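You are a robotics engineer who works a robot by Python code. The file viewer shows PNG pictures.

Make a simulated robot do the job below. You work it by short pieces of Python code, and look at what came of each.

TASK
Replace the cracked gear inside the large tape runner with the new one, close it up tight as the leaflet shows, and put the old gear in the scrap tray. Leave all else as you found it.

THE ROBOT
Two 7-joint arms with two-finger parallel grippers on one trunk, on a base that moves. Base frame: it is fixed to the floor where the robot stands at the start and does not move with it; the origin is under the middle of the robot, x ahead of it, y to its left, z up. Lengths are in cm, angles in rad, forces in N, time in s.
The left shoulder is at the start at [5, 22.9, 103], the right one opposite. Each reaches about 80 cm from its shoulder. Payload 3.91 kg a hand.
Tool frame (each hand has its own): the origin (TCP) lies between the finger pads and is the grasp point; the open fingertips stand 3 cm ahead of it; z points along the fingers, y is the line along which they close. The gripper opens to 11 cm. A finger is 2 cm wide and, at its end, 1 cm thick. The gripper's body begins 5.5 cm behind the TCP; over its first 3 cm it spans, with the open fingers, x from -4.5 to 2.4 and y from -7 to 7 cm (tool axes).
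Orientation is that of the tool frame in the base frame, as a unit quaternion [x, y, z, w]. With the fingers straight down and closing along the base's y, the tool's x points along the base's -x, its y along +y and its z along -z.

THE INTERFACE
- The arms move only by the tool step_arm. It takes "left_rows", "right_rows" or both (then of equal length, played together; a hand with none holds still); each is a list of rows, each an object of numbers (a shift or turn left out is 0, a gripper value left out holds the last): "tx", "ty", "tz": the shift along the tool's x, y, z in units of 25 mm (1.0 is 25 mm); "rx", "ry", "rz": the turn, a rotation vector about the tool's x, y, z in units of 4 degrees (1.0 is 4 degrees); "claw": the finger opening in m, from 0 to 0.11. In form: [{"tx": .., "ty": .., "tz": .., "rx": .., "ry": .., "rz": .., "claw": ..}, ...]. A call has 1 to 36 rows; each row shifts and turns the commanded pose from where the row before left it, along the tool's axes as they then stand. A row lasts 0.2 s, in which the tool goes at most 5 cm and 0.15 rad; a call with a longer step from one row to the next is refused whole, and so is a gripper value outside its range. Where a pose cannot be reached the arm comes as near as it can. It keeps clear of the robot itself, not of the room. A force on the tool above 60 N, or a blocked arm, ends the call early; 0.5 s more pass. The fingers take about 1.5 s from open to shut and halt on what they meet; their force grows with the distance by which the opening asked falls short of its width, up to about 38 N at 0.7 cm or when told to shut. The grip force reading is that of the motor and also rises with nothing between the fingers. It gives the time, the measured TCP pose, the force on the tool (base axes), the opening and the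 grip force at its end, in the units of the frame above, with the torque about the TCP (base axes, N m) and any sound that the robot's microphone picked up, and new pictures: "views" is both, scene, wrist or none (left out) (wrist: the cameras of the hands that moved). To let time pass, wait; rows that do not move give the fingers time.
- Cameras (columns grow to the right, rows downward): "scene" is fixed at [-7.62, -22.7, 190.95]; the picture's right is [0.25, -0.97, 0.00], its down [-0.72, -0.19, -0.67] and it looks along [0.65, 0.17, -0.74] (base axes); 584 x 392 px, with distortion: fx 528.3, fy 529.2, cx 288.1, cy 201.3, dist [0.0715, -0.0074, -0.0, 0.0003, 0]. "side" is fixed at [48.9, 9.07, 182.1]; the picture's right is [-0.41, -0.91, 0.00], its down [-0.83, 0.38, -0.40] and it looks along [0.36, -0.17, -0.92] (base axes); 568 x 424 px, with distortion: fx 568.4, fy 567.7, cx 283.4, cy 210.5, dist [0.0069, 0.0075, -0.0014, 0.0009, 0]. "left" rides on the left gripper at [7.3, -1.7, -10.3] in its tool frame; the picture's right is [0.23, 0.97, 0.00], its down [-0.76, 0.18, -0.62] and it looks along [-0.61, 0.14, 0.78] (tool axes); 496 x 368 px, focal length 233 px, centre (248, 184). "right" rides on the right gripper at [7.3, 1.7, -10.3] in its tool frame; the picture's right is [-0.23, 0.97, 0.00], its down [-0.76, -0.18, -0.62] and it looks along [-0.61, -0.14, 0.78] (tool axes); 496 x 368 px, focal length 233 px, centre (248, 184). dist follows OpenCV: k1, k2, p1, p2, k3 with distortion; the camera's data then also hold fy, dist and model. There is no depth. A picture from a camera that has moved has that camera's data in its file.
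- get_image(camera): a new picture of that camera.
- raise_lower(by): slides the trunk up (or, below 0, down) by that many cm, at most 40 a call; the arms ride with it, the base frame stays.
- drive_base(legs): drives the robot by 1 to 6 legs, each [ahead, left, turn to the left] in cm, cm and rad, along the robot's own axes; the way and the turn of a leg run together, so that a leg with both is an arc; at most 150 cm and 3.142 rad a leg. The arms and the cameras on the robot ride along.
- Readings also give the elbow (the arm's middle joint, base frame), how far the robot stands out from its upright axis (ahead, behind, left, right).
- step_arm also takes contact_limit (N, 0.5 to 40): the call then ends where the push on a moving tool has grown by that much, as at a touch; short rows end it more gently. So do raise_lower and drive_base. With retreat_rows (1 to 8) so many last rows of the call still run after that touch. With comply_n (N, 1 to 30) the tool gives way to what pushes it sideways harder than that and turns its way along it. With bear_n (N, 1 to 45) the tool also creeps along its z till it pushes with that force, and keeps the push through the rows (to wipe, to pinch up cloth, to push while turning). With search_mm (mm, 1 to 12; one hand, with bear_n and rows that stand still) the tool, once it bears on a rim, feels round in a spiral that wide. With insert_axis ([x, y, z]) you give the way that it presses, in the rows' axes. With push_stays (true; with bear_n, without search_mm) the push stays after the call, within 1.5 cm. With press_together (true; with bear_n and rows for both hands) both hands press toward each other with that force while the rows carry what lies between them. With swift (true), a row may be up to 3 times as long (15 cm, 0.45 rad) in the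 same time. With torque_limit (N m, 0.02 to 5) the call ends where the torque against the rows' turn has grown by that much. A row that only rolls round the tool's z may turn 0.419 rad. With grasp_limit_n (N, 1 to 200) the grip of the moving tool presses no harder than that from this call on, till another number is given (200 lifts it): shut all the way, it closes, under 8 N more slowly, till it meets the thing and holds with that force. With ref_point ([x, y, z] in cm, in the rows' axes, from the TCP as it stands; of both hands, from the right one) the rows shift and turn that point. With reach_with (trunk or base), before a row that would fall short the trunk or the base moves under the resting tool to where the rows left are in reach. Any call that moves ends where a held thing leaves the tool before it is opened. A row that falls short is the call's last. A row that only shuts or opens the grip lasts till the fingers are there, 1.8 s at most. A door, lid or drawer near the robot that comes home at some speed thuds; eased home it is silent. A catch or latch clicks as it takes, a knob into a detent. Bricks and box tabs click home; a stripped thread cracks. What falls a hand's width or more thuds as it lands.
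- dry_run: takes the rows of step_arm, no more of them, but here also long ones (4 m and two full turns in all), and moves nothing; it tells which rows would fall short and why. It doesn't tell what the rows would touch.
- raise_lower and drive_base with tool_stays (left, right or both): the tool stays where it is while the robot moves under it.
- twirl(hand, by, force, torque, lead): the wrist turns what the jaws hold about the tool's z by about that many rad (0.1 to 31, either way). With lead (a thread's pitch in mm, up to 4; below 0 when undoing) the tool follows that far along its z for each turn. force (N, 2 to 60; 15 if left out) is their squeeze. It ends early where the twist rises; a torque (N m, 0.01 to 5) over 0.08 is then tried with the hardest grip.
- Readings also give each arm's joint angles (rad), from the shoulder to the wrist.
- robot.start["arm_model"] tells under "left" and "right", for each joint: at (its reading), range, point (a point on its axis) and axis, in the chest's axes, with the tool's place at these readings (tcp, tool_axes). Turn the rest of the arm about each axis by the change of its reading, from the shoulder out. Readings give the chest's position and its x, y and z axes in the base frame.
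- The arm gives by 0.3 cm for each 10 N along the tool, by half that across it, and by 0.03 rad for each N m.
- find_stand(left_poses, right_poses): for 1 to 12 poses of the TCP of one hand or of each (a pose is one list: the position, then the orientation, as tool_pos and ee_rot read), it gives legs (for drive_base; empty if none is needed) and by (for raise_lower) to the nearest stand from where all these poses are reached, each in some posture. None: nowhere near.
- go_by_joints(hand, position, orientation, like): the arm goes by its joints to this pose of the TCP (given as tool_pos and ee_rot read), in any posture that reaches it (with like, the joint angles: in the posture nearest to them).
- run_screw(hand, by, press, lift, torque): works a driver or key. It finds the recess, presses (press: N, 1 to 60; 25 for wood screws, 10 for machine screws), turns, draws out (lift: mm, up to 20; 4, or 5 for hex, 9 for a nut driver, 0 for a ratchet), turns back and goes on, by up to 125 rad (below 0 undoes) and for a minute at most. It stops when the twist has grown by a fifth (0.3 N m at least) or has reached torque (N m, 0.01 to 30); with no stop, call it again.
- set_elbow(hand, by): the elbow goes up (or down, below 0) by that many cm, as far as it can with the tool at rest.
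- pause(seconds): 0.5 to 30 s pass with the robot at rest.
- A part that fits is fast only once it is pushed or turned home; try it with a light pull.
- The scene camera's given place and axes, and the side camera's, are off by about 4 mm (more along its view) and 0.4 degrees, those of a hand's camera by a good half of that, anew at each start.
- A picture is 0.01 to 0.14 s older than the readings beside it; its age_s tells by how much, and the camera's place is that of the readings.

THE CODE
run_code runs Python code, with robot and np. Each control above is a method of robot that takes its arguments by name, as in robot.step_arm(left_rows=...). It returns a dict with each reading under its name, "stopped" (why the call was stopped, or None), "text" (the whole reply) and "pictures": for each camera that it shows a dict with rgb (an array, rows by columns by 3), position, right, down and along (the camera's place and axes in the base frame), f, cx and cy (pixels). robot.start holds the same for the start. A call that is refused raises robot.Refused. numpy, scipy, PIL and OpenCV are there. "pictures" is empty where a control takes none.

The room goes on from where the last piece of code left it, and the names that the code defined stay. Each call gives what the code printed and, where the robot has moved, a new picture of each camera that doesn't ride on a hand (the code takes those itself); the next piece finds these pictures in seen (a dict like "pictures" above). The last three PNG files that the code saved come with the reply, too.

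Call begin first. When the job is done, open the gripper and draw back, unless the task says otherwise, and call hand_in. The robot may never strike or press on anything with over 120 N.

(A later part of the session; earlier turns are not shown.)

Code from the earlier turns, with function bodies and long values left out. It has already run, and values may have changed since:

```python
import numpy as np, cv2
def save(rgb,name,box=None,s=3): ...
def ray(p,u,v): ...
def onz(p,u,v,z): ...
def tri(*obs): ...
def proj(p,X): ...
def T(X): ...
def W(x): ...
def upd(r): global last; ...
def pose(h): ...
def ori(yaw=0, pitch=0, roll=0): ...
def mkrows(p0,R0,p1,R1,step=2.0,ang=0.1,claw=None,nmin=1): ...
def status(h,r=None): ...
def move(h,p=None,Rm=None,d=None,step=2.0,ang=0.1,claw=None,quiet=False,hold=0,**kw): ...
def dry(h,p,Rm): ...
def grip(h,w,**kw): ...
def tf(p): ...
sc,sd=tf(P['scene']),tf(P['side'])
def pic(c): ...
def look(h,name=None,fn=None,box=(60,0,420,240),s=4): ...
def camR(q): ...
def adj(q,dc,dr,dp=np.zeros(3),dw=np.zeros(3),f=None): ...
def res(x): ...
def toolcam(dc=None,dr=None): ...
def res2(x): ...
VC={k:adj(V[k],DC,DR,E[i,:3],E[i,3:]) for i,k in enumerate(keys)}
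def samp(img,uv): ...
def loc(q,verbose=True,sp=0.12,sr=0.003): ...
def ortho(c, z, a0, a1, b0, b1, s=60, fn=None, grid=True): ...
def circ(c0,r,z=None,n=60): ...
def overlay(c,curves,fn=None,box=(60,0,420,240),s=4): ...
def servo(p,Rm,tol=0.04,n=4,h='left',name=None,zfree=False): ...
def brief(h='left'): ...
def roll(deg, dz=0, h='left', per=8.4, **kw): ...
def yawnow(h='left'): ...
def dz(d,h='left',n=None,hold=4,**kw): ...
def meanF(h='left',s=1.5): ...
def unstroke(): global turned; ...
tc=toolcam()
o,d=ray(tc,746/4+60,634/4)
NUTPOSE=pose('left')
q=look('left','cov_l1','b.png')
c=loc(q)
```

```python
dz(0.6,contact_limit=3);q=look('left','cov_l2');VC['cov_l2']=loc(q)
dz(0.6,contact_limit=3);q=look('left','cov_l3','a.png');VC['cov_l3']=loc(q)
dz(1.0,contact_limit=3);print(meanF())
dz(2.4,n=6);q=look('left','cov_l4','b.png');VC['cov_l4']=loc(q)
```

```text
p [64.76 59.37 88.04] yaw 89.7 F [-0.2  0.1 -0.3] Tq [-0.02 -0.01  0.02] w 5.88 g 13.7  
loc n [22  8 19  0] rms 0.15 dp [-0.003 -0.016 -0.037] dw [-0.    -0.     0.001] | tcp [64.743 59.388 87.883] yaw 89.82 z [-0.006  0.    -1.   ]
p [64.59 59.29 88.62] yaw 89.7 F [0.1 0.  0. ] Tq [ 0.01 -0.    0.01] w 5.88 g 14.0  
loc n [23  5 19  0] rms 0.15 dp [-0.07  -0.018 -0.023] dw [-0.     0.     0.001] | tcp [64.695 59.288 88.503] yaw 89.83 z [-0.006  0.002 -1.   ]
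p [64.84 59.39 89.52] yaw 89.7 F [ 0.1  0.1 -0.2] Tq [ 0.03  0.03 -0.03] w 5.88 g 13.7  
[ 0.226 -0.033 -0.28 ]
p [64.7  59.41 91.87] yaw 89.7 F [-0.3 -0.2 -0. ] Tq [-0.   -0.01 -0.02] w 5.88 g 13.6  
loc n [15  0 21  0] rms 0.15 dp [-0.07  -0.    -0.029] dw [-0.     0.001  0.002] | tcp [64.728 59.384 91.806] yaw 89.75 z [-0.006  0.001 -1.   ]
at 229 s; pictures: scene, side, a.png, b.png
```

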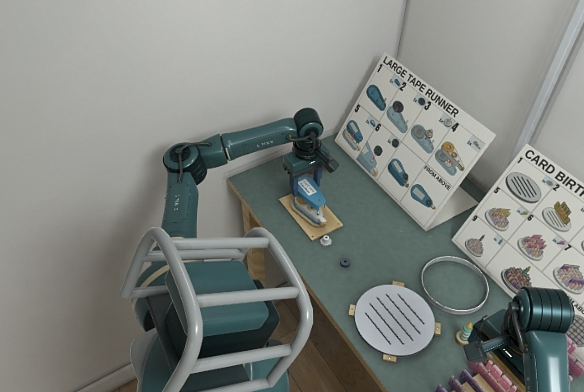

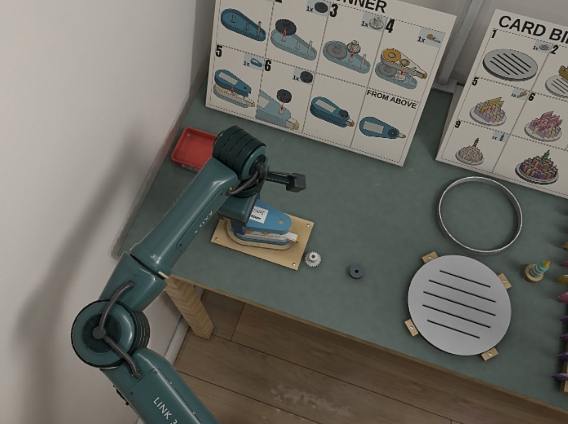

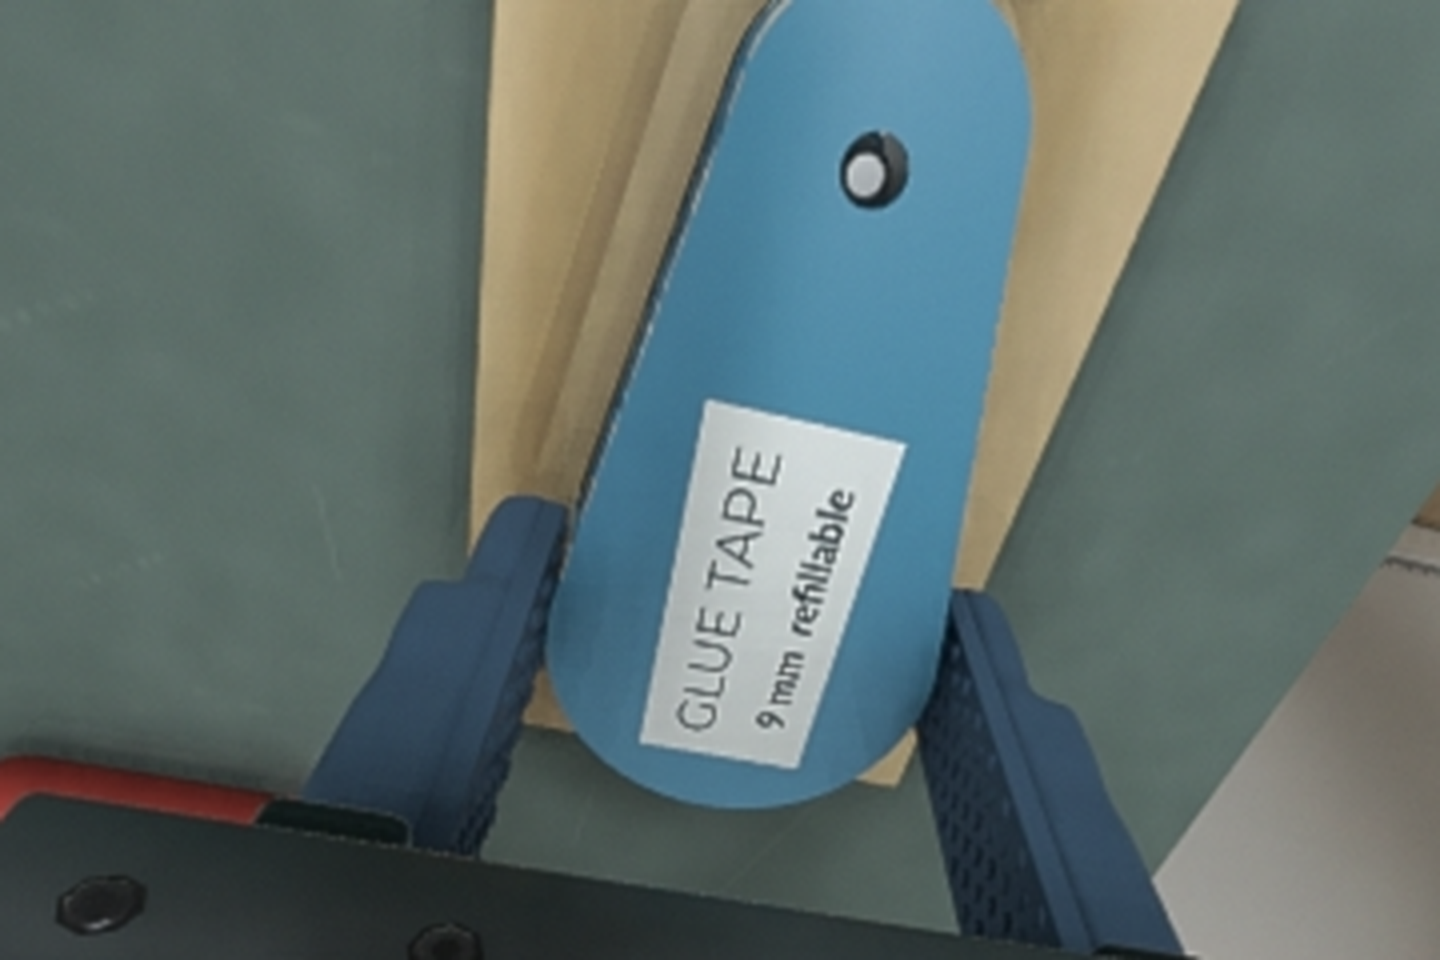

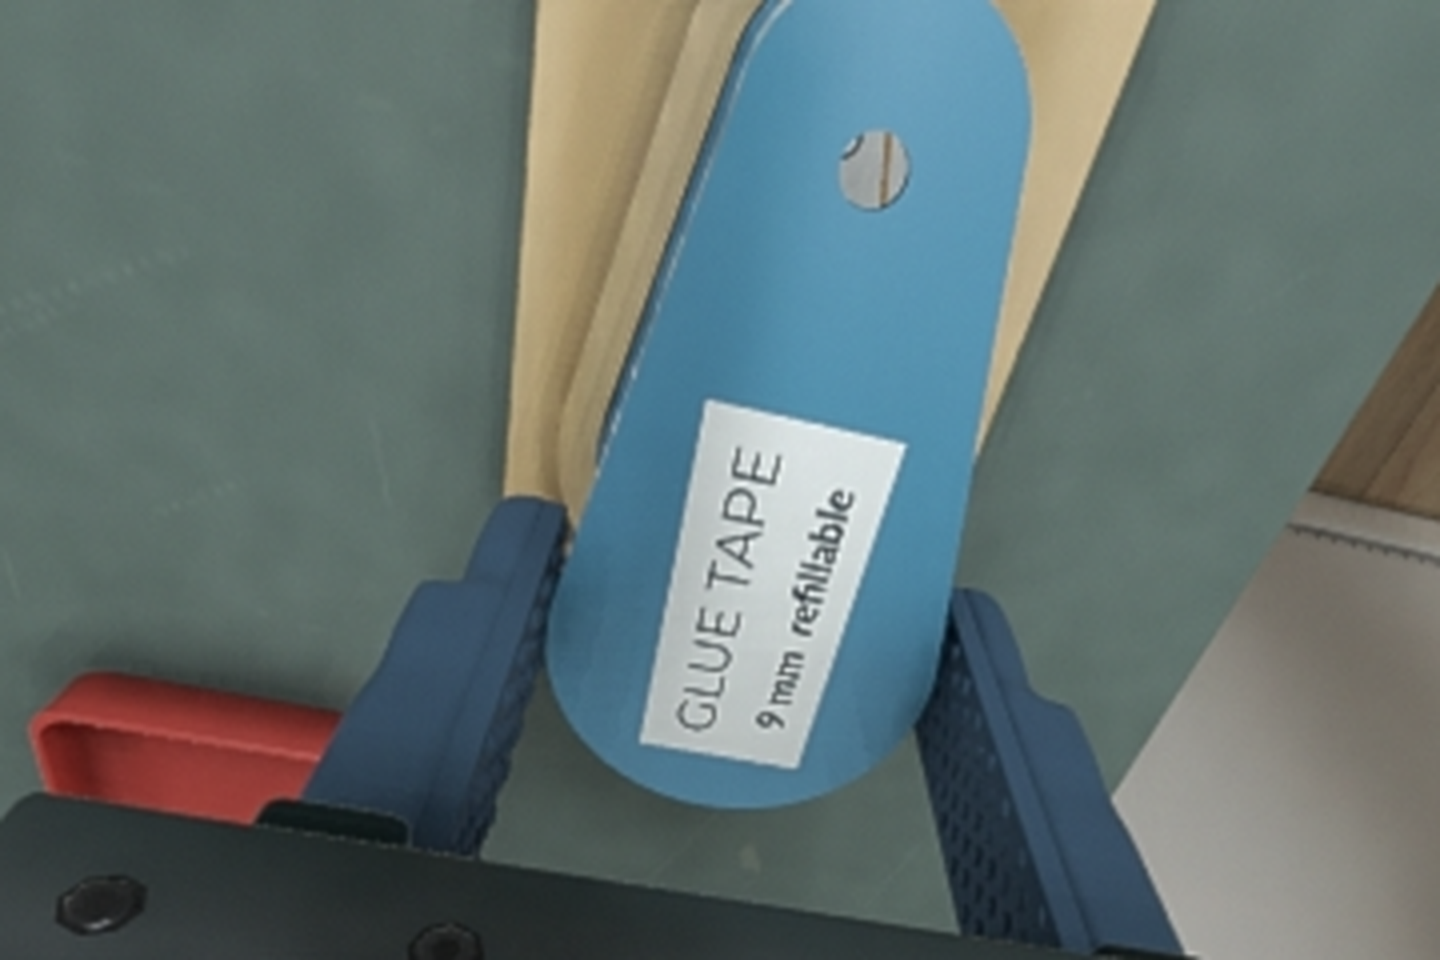

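```python
move('left',[73,43,92],ori(90,0),step=1.5,quiet=True)
move('left',[73,43,86.3],ori(90,0),step=1.0)
move('left',d=[0,0,-1.2],step=0.08,contact_limit=2.0)
print(meanF(s=0.6))
q=look('left','cov_dn0')
grip('left',0.072)
q=look('left','cov_dn','a.png');COVPOSE=pose('left');print(COVPOSE[0])
move('left',d=[0,0,6.5],step=1.5,quiet=True)
move('left',[64.74,59.3,91],ori(90,0),quiet=True)
q=look('left','cas_a','b.png');VC['cas_a']=loc(q)
move('left',[64.74,56,90],ori(0,0),ang=0.14,claw=0.11,quiet=True)
q=look('left','cas_b','c.png');VC['cas_b']=loc(q)
```

```text
left t 233.8 p [73.1  43.09 86.34] yaw 89.8 zax [ 0.004  0.005 -1.   ] F [ 0.1 -0.8 -0.4] Tq [0.   0.01 0.03] w 5.88 g 14.3 elb [ 47.  57. 105.] stop: None
   >> left joints allow a turn about the tool's z of: [1.92, -4.014]
left t 237.7 p [73.07 43.02 85.2 ] yaw 89.7 zax [ 0.004  0.005 -1.   ] F [0.9 1.1 0.3] Tq [-0.07  0.04  0.  ] w 5.88 g 13.7 elb [ 47.  58. 105.] stop: stopped in row 16 (left hand): the force on the tool changed by as much as was asked; the commanded pose now lies on the row's line, as far along as the tool got
   >> left joints allow a turn about the tool's z of: [1.92, -4.014]
   >> stopped in row 16 (left hand): the force on the tool changed by as much as was asked; the commanded pose now lies on the row's line, as far along as the tool got
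[ 0.092 -0.341  0.33 ]
left t 239.3 p [73.1  43.02 85.2 ] yaw 89.6 zax [-0.003  0.008 -1.   ] F [-0.2 -0.1 -0.6] Tq [-0.03  0.03  0.02] w 7.26 g 0.1 elb [ 47.  57. 105.] stop: None
   >> left joints allow a turn about the tool's z of: [1.92, -4.014]
[73.109 43.016 85.21 ]
loc n [36 40 20  0] rms 0.14 dp [-0.106 -0.077  0.014] dw [-0.001  0.     0.002] | tcp [64.881 59.147 90.865] yaw 90.29 z [ 0.003 -0.003 -1.   ]
loc n [40 24 40 25] rms 0.14 dp [-0.044  0.083  0.015] dw [0.002 0.004 0.002] | tcp [64.636 56.164 89.823] yaw 0.38 z [ 0.001  0.002 -1.   ]
at 247 s; pictures: scene, side, a.png, b.png, c.png
```

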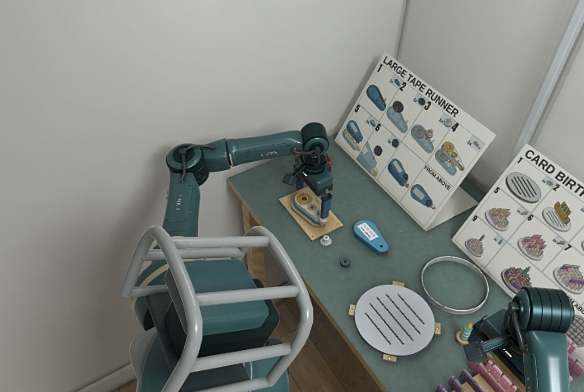

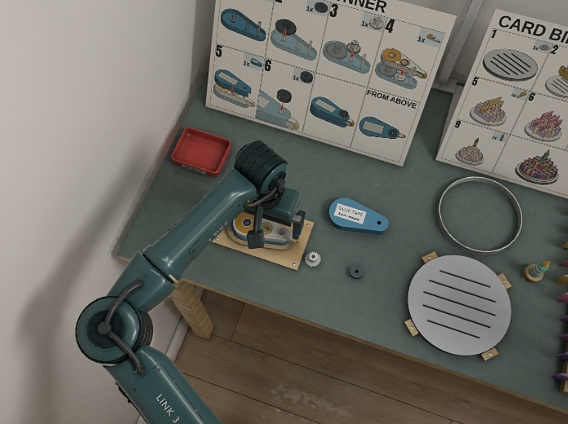

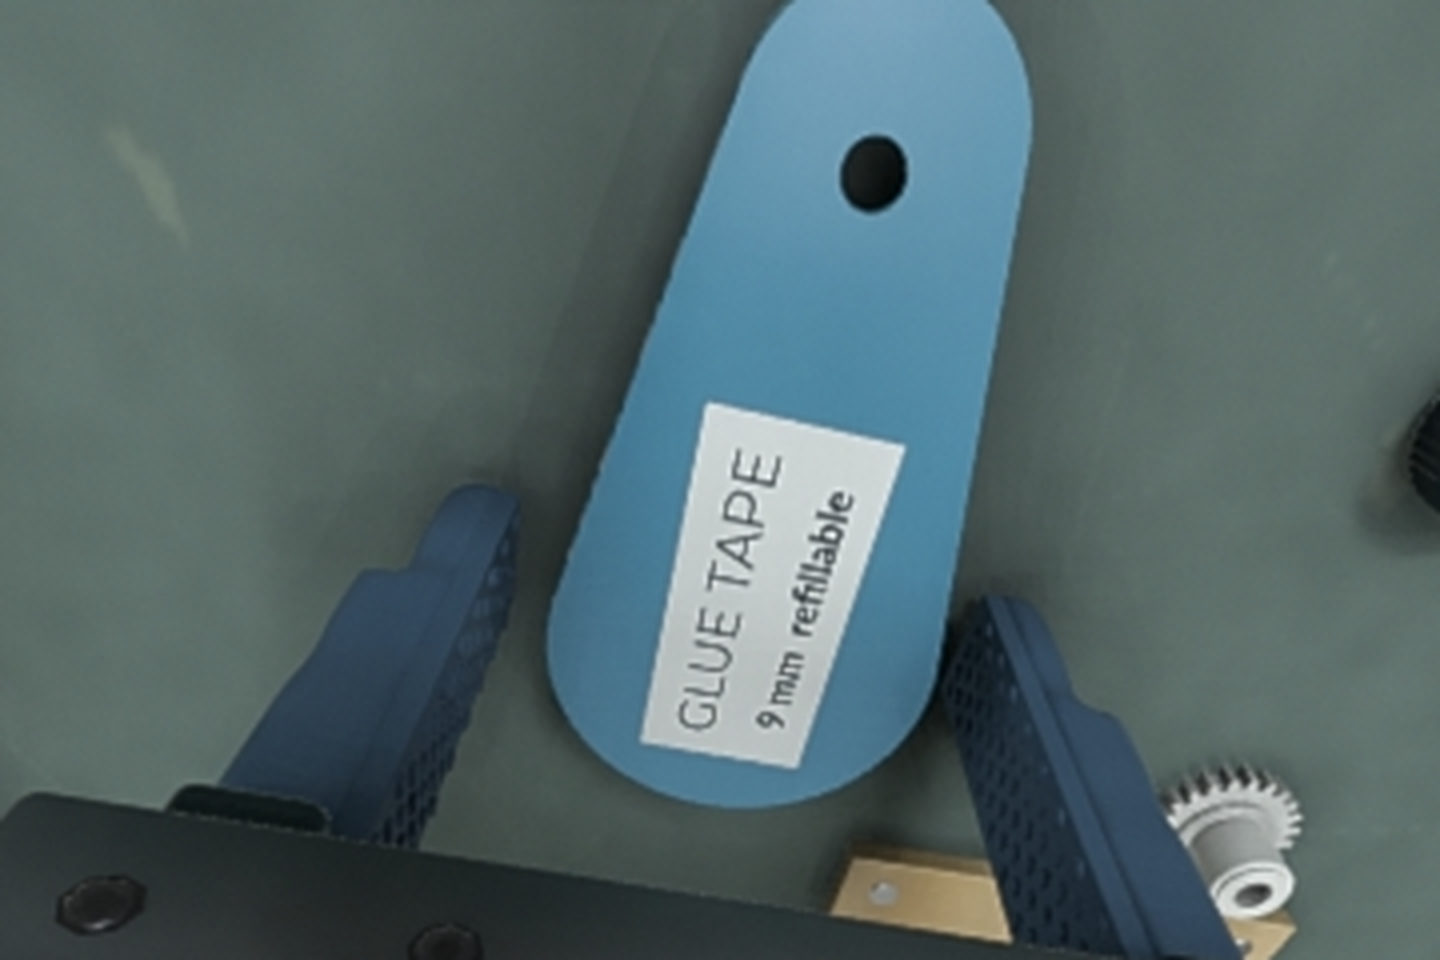

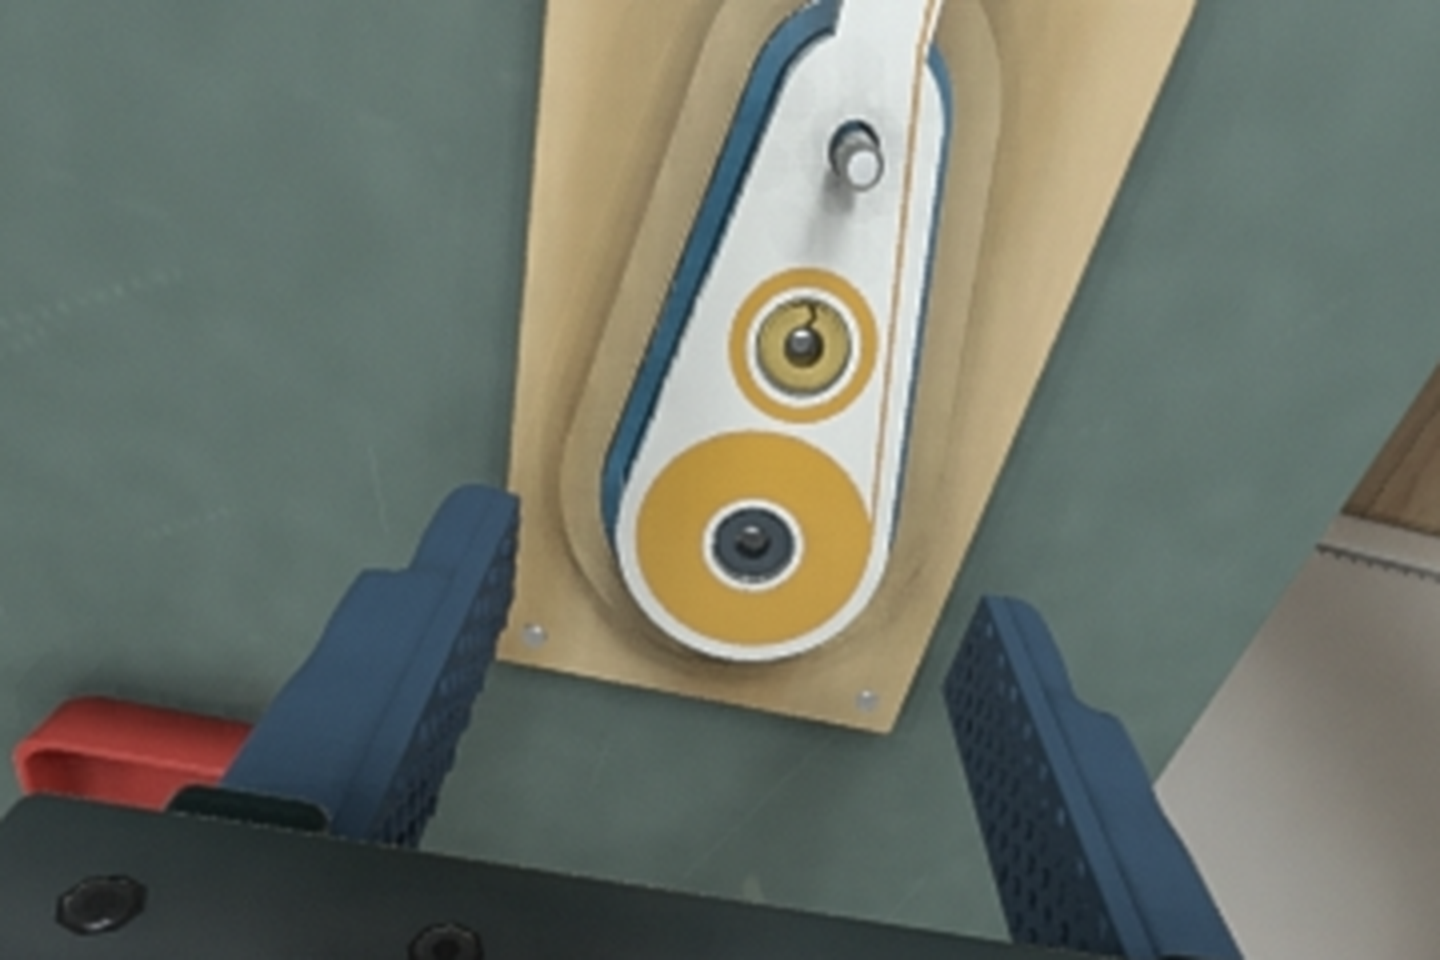

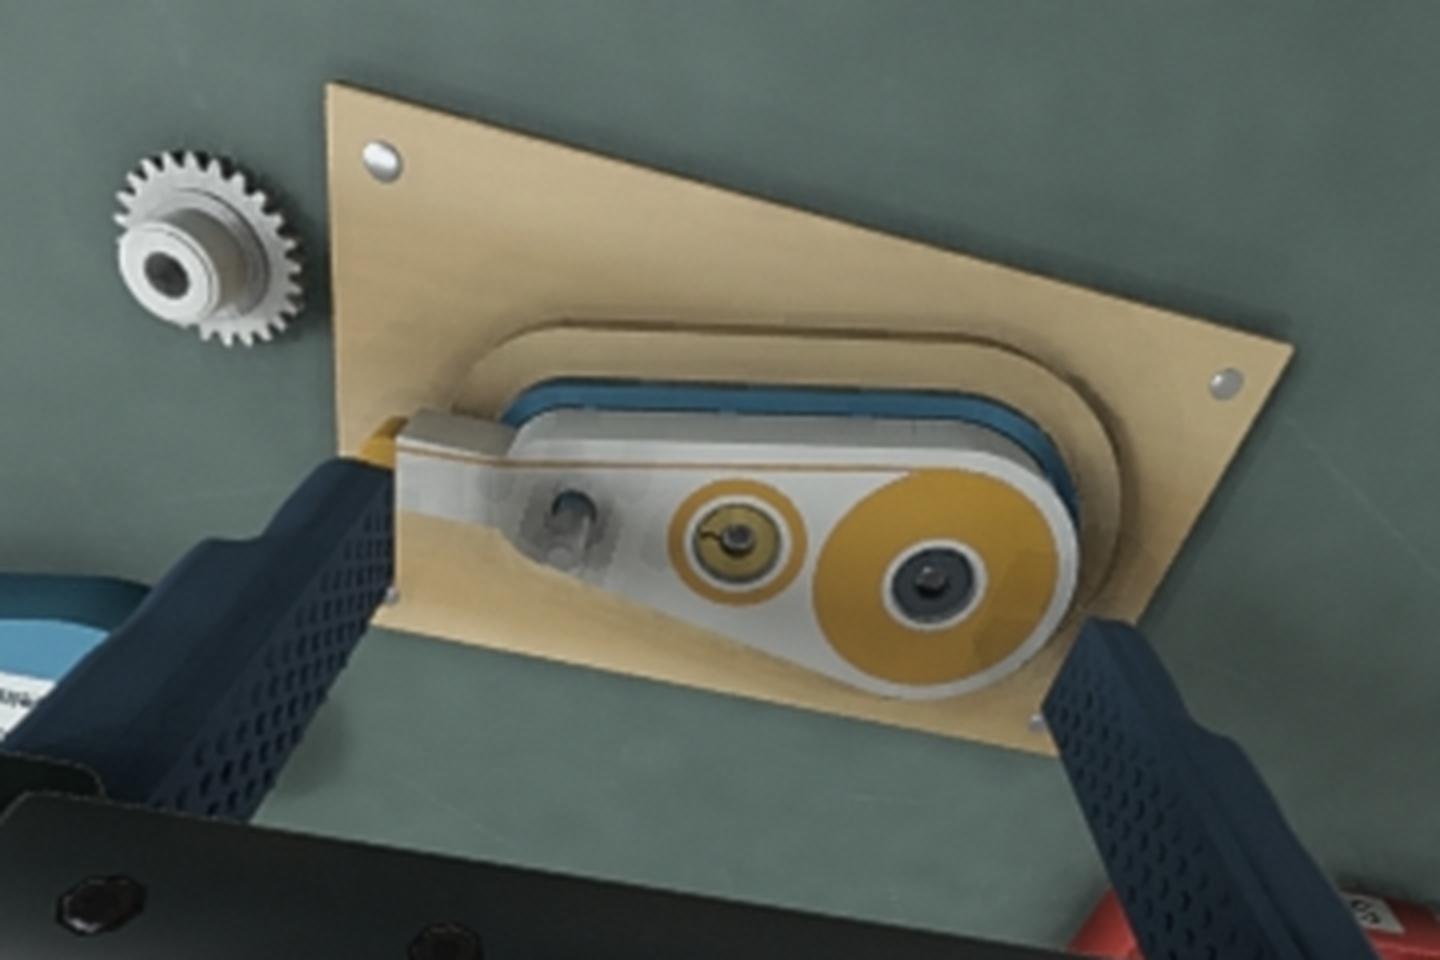

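```python
def px(u,v): return u/4+60,v/4
ca,cb=VC['cas_a'],VC['cas_b']
for n,a_,b_ in [('small',(803.5,345),(737.5,542)),('big',(753,544),(935,584)),('stud',(861,166),(562,555)),('pin2',(801,339),(737,538)),('pin1',(751,535),(928,576))]:
    print(n,tri((ca,*px(*a_)),(cb,*px(*b_))))
ortho(ca,85.3,61,69,50,64,80,'a.png');ortho(cb,85.3,61,69,50,64,80,'b.png');
move('left',[61,50,90],ori(0,28),quiet=True)
q=look('left','cas_c','c.png');VC['cas_c']=loc(q);status('left')
```

```text
small (array([64.699, 55.991, 84.974]), [0.013, 0.013])
big (array([64.67 , 59.682, 84.998]), [0.011, 0.011])
stud (array([64.752, 53.169, 86.624]), [0.001, 0.001])
pin2 (array([64.74 , 55.98 , 84.736]), [0.023, 0.023])
pin1 (array([64.71 , 59.635, 84.68 ]), [0.015, 0.015])
loc n [40 37 12 40] rms 0.45 dp [0.065 0.172 0.033] dw [-0.001  0.009  0.002] | tcp [61.019 50.171 90.083] yaw 0.09 z [ 0.463 -0.    -0.887]
left t 249.2 p [60.85 49.99 90.25] yaw 0.0 zax [ 0.47   0.003 -0.883] F [0.5 1.1 0.7] Tq [-0.02 -0.02  0.01] w 10.95 g 0.1 elb [ 29.  69. 104.] stop: None
at 249 s; pictures: scene, side, a.png, b.png, c.png
```

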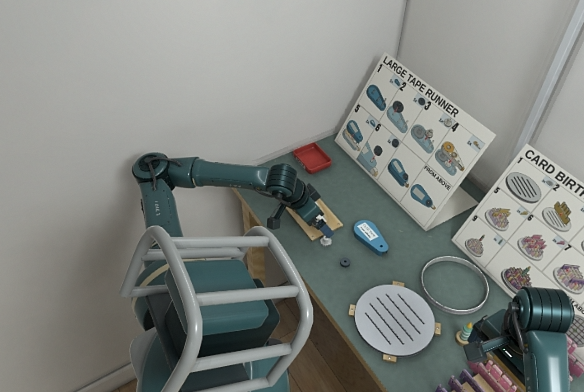

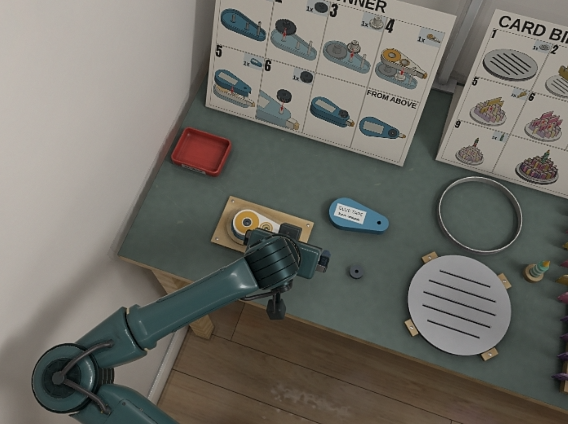

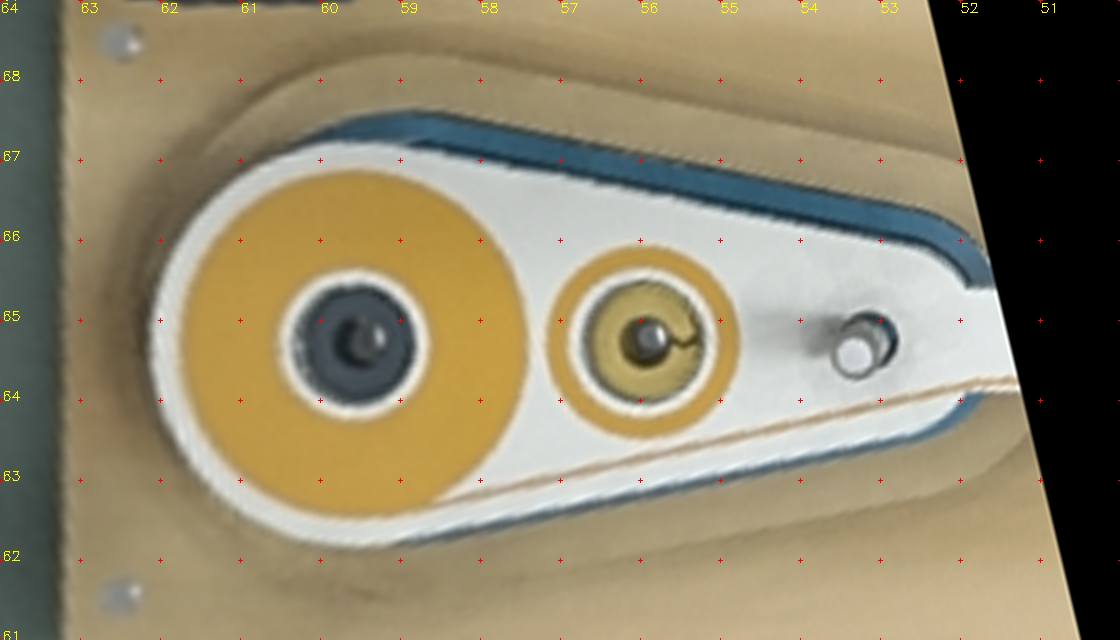

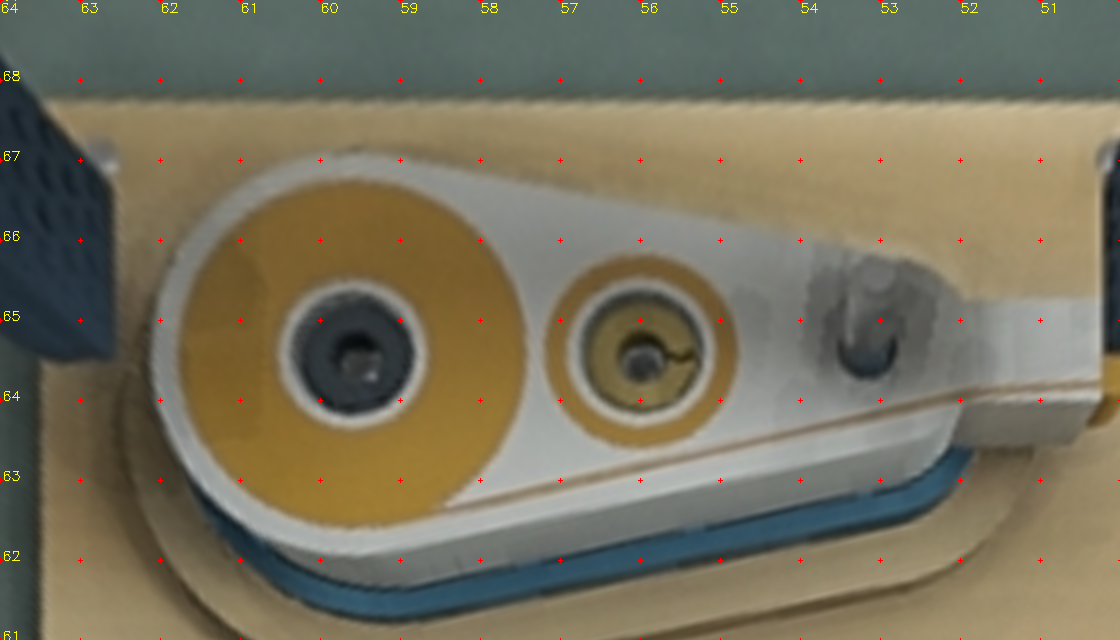

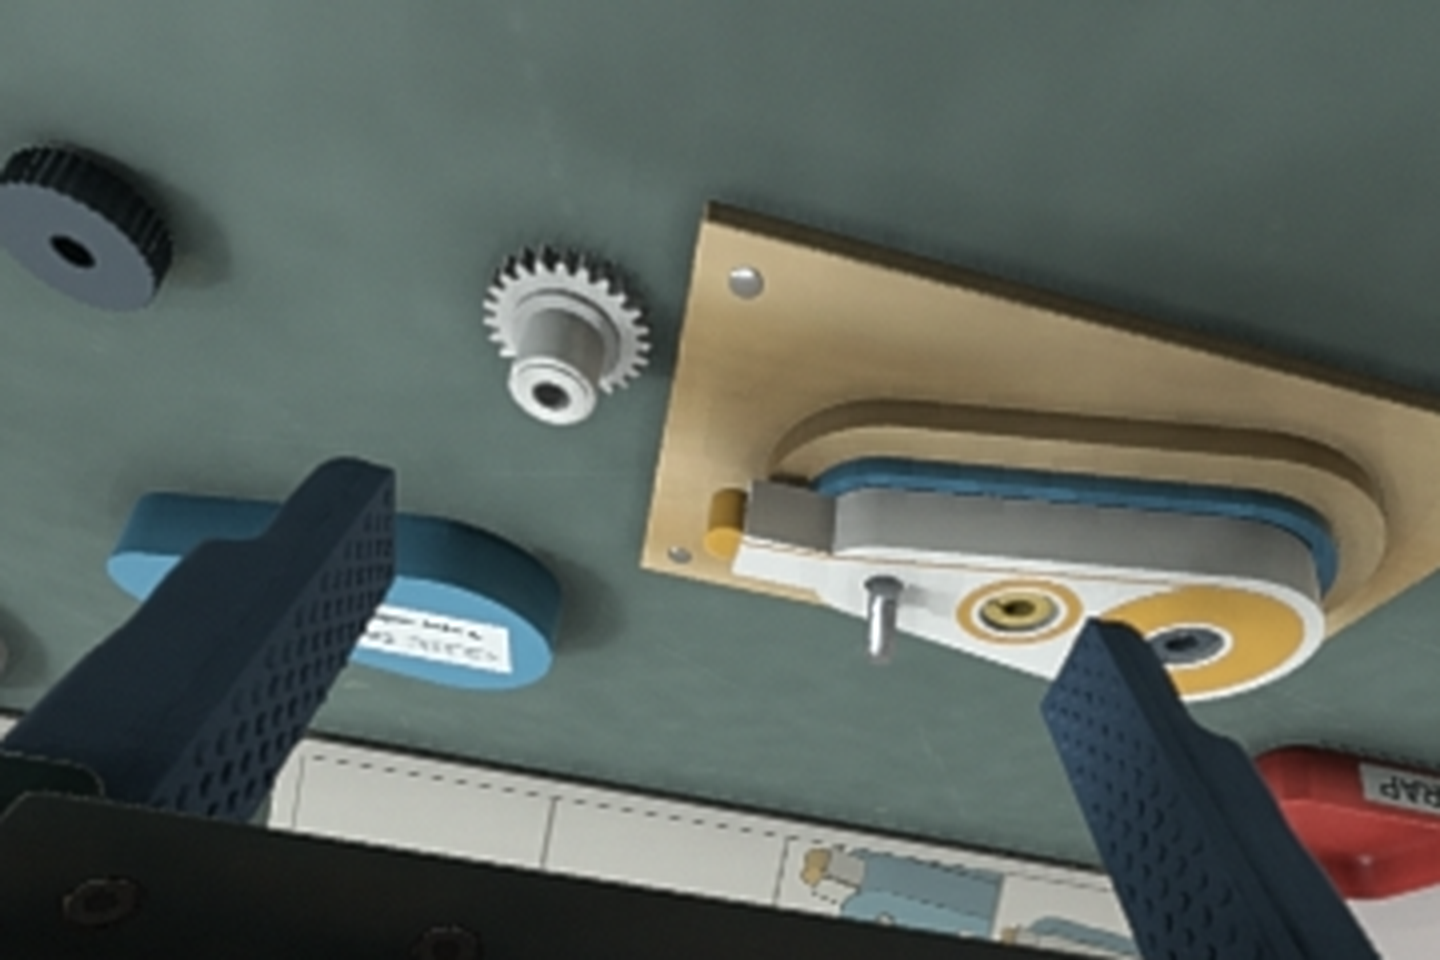

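```python
move('left',[64.7,55,92],ori(20,0),quiet=True,claw=0.064)
move('left',[64.68,59.3,91],ori(90,0),ang=0.14,quiet=True)
c=servo([64.68,59.3,89.2],ori(90,0),tol=0.08)
move('left',d=[0,0,-2.3],step=0.4,contact_limit=3)
c=servo([64.68,59.3,86.9],ori(90,0),tol=0.06,n=2)
grip('left',0.0,grasp_limit_n=20)
q=look('left','cas_grip','a.png');VC['cas_grip']=loc(q);print(meanF())
dz(0.2);dz(0.2);print(meanF())
q=look('left','cas_l1','b.png');VC['cas_l1']=loc(q)
```

```text
loc n [27 38 19  0] rms 0.15 dp [ 0.035  0.02  -0.057] dw [ 0.    -0.001  0.003] | tcp [64.732 59.225 90.673] yaw 90.09 z [ 0.003 -0.005 -1.   ]
loc n [25 38 18  0] rms 0.15 dp [ 0.055  0.021 -0.043] dw [ 0.    -0.002  0.002] | tcp [64.75  59.321 89.345] yaw 90.04 z [-0.004  0.    -1.   ]
left t 257.6 p [64.5  59.34 87.19] yaw 90.0 zax [-0.006  0.001 -1.   ] F [ 0.3 -0.   0.4] Tq [-0.01  0.01  0.  ] w 6.49 g 0.2 elb [ 35.  67. 105.] stop: None
   >> left joints allow a turn about the tool's z of: [1.745, -4.189]
loc n [23 37 17  0] rms 0.16 dp [ 0.002 -0.079  0.062] dw [-0.001 -0.001  0.002] | tcp [64.656 59.31  87.078] yaw 90.04 z [-0.005 -0.    -1.   ]
loc n [23 38 16  0] rms 0.16 dp [-0.013 -0.077 -0.034] dw [-0.001 -0.001  0.003] | tcp [64.733 59.248 86.978] yaw 90.06 z [-0.001  0.007 -1.   ]
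loc n [23 38 17  0] rms 0.15 dp [ 0.026  0.054 -0.048] dw [ 0.    -0.001  0.001] | tcp [64.631 59.312 86.894] yaw 89.58 z [ 0.004 -0.004 -1.   ]
left t 261.2 p [64.66 59.27 86.87] yaw 89.6 zax [ 0.001 -0.007 -1.   ] F [ 0.4  0.6 -0.4] Tq [ 0.04 -0.03  0.  ] w 5.04 g 18.9 elb [ 35.  67. 105.] stop: None
   >> left joints allow a turn about the tool's z of: [1.745, -4.189]
loc n [23 33 20  0] rms 0.16 dp [ 0.029  0.064 -0.06 ] dw [ 0.    -0.001  0.001] | tcp [64.63  59.322 86.864] yaw 89.56 z [ 0.003 -0.004 -1.   ]
[ 0.034 -0.078 -0.29 ]
p [64.51 59.34 87.13] yaw 89.6 F [-0.3 -0.1  0.1] Tq [-0.01 -0.02  0.  ] w 5.04 g 18.7  
p [64.76 59.32 87.18] yaw 89.6 F [ 0.2 -0.1 -0.1] Tq [ 0.    0.   -0.02] w 5.04 g 18.1  
[-0.037 -0.063 -0.28 ]
loc n [23 33 20  0] rms 0.15 dp [ 0.036 -0.062  0.071] dw [-0.001 -0.001  0.002] | tcp [64.701 59.315 87.185] yaw 89.56 z [ 0.003 -0.006 -1.   ]
at 268 s; pictures: scene, side, a.png, b.png
```

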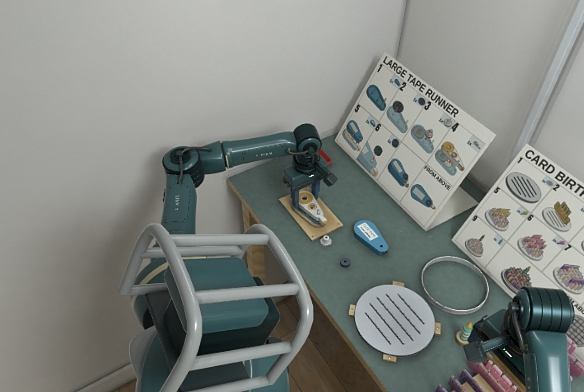

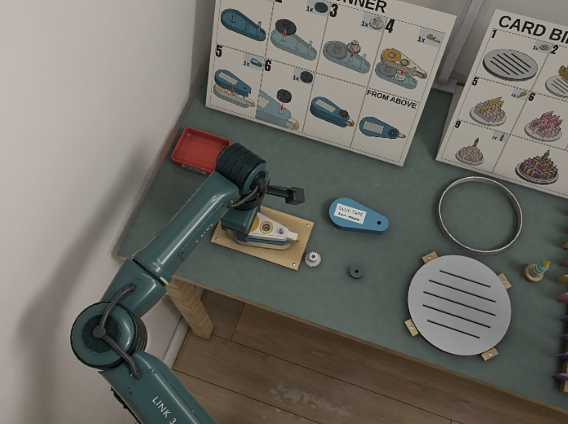

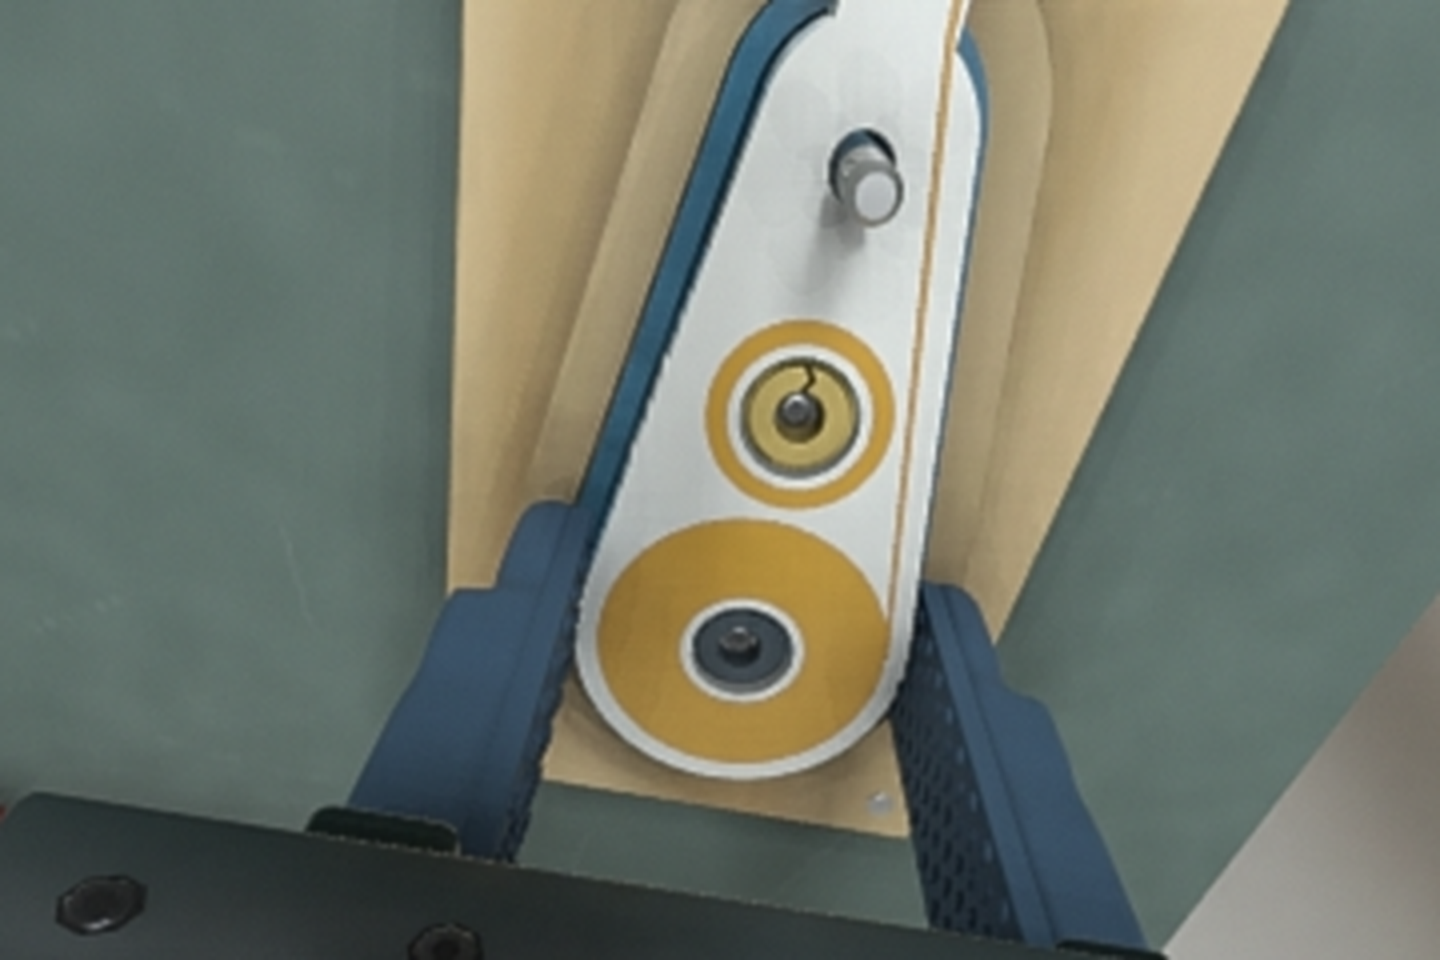

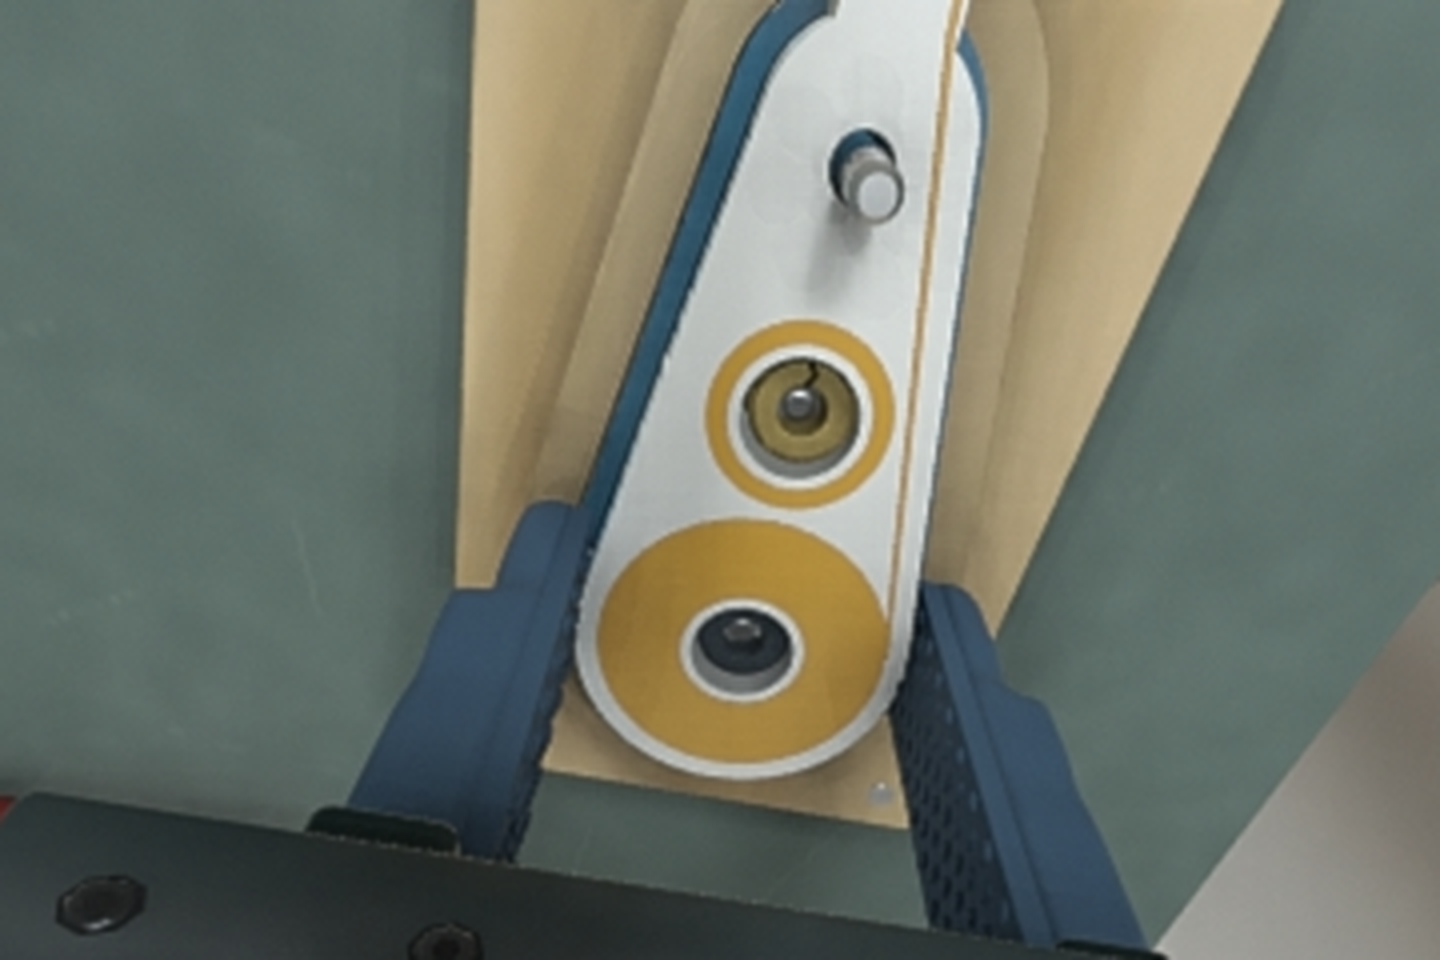

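```python
dz(0.6,contact_limit=2.5);q=look('left','cas_l2');VC['cas_l2']=loc(q)
dz(0.7,contact_limit=2.5);q=look('left','cas_l3','a.png');VC['cas_l3']=loc(q)
dz(0.8,contact_limit=2.5);q=look('left','cas_l4');VC['cas_l4']=loc(q);print(meanF())
dz(0.7,contact_limit=2.5);q=look('left','cas_l5','b.png');VC['cas_l5']=loc(q);print(meanF())
```

```text
p [64.73 59.33 87.85] yaw 89.6 F [-0.1 -0.  -0.2] Tq [0.01 0.01 0.03] w 5.04 g 18.6  
loc n [23 19 21  0] rms 0.15 dp [ 0.014 -0.043  0.059] dw [-0.001 -0.001  0.001] | tcp [64.699 59.352 87.803] yaw 89.54 z [ 0.001 -0.006 -1.   ]
p [64.65 59.38 88.52] yaw 89.6 F [-0.1 -0.1 -0.5] Tq [-0.01 -0.02  0.01] w 5.04 g 18.8  
loc n [23 12 22  0] rms 0.17 dp [ 0.072 -0.038  0.045] dw [-0.001 -0.001  0.002] | tcp [64.698 59.338 88.507] yaw 89.52 z [ 0.003 -0.003 -1.   ]
p [64.73 59.33 89.31] yaw 89.6 F [ 0.1  0.  -0.7] Tq [0.01 0.02 0.02] w 5.04 g 18.8  
loc n [24  6 23  0] rms 0.14 dp [-0.084 -0.059  0.039] dw [-0.001  0.001  0.001] | tcp [64.671 59.303 89.271] yaw 89.57 z [ 0.001 -0.006 -1.   ]
[-0.069 -0.26  -0.27 ]
p [64.51 59.22 90.02] yaw 89.6 F [ 0.2 -0.2 -0.6] Tq [-0.02 -0.03  0.  ] w 5.04 g 18.9  
loc n [25  2 24  0] rms 0.13 dp [-0.031 -0.03  -0.011] dw [-0.001  0.     0.001] | tcp [64.628 59.306 89.961] yaw 89.57 z [ 0.002 -0.005 -1.   ]
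[-0.029 -0.042 -0.5  ]
at 282 s; pictures: scene, side, a.png, b.png
```

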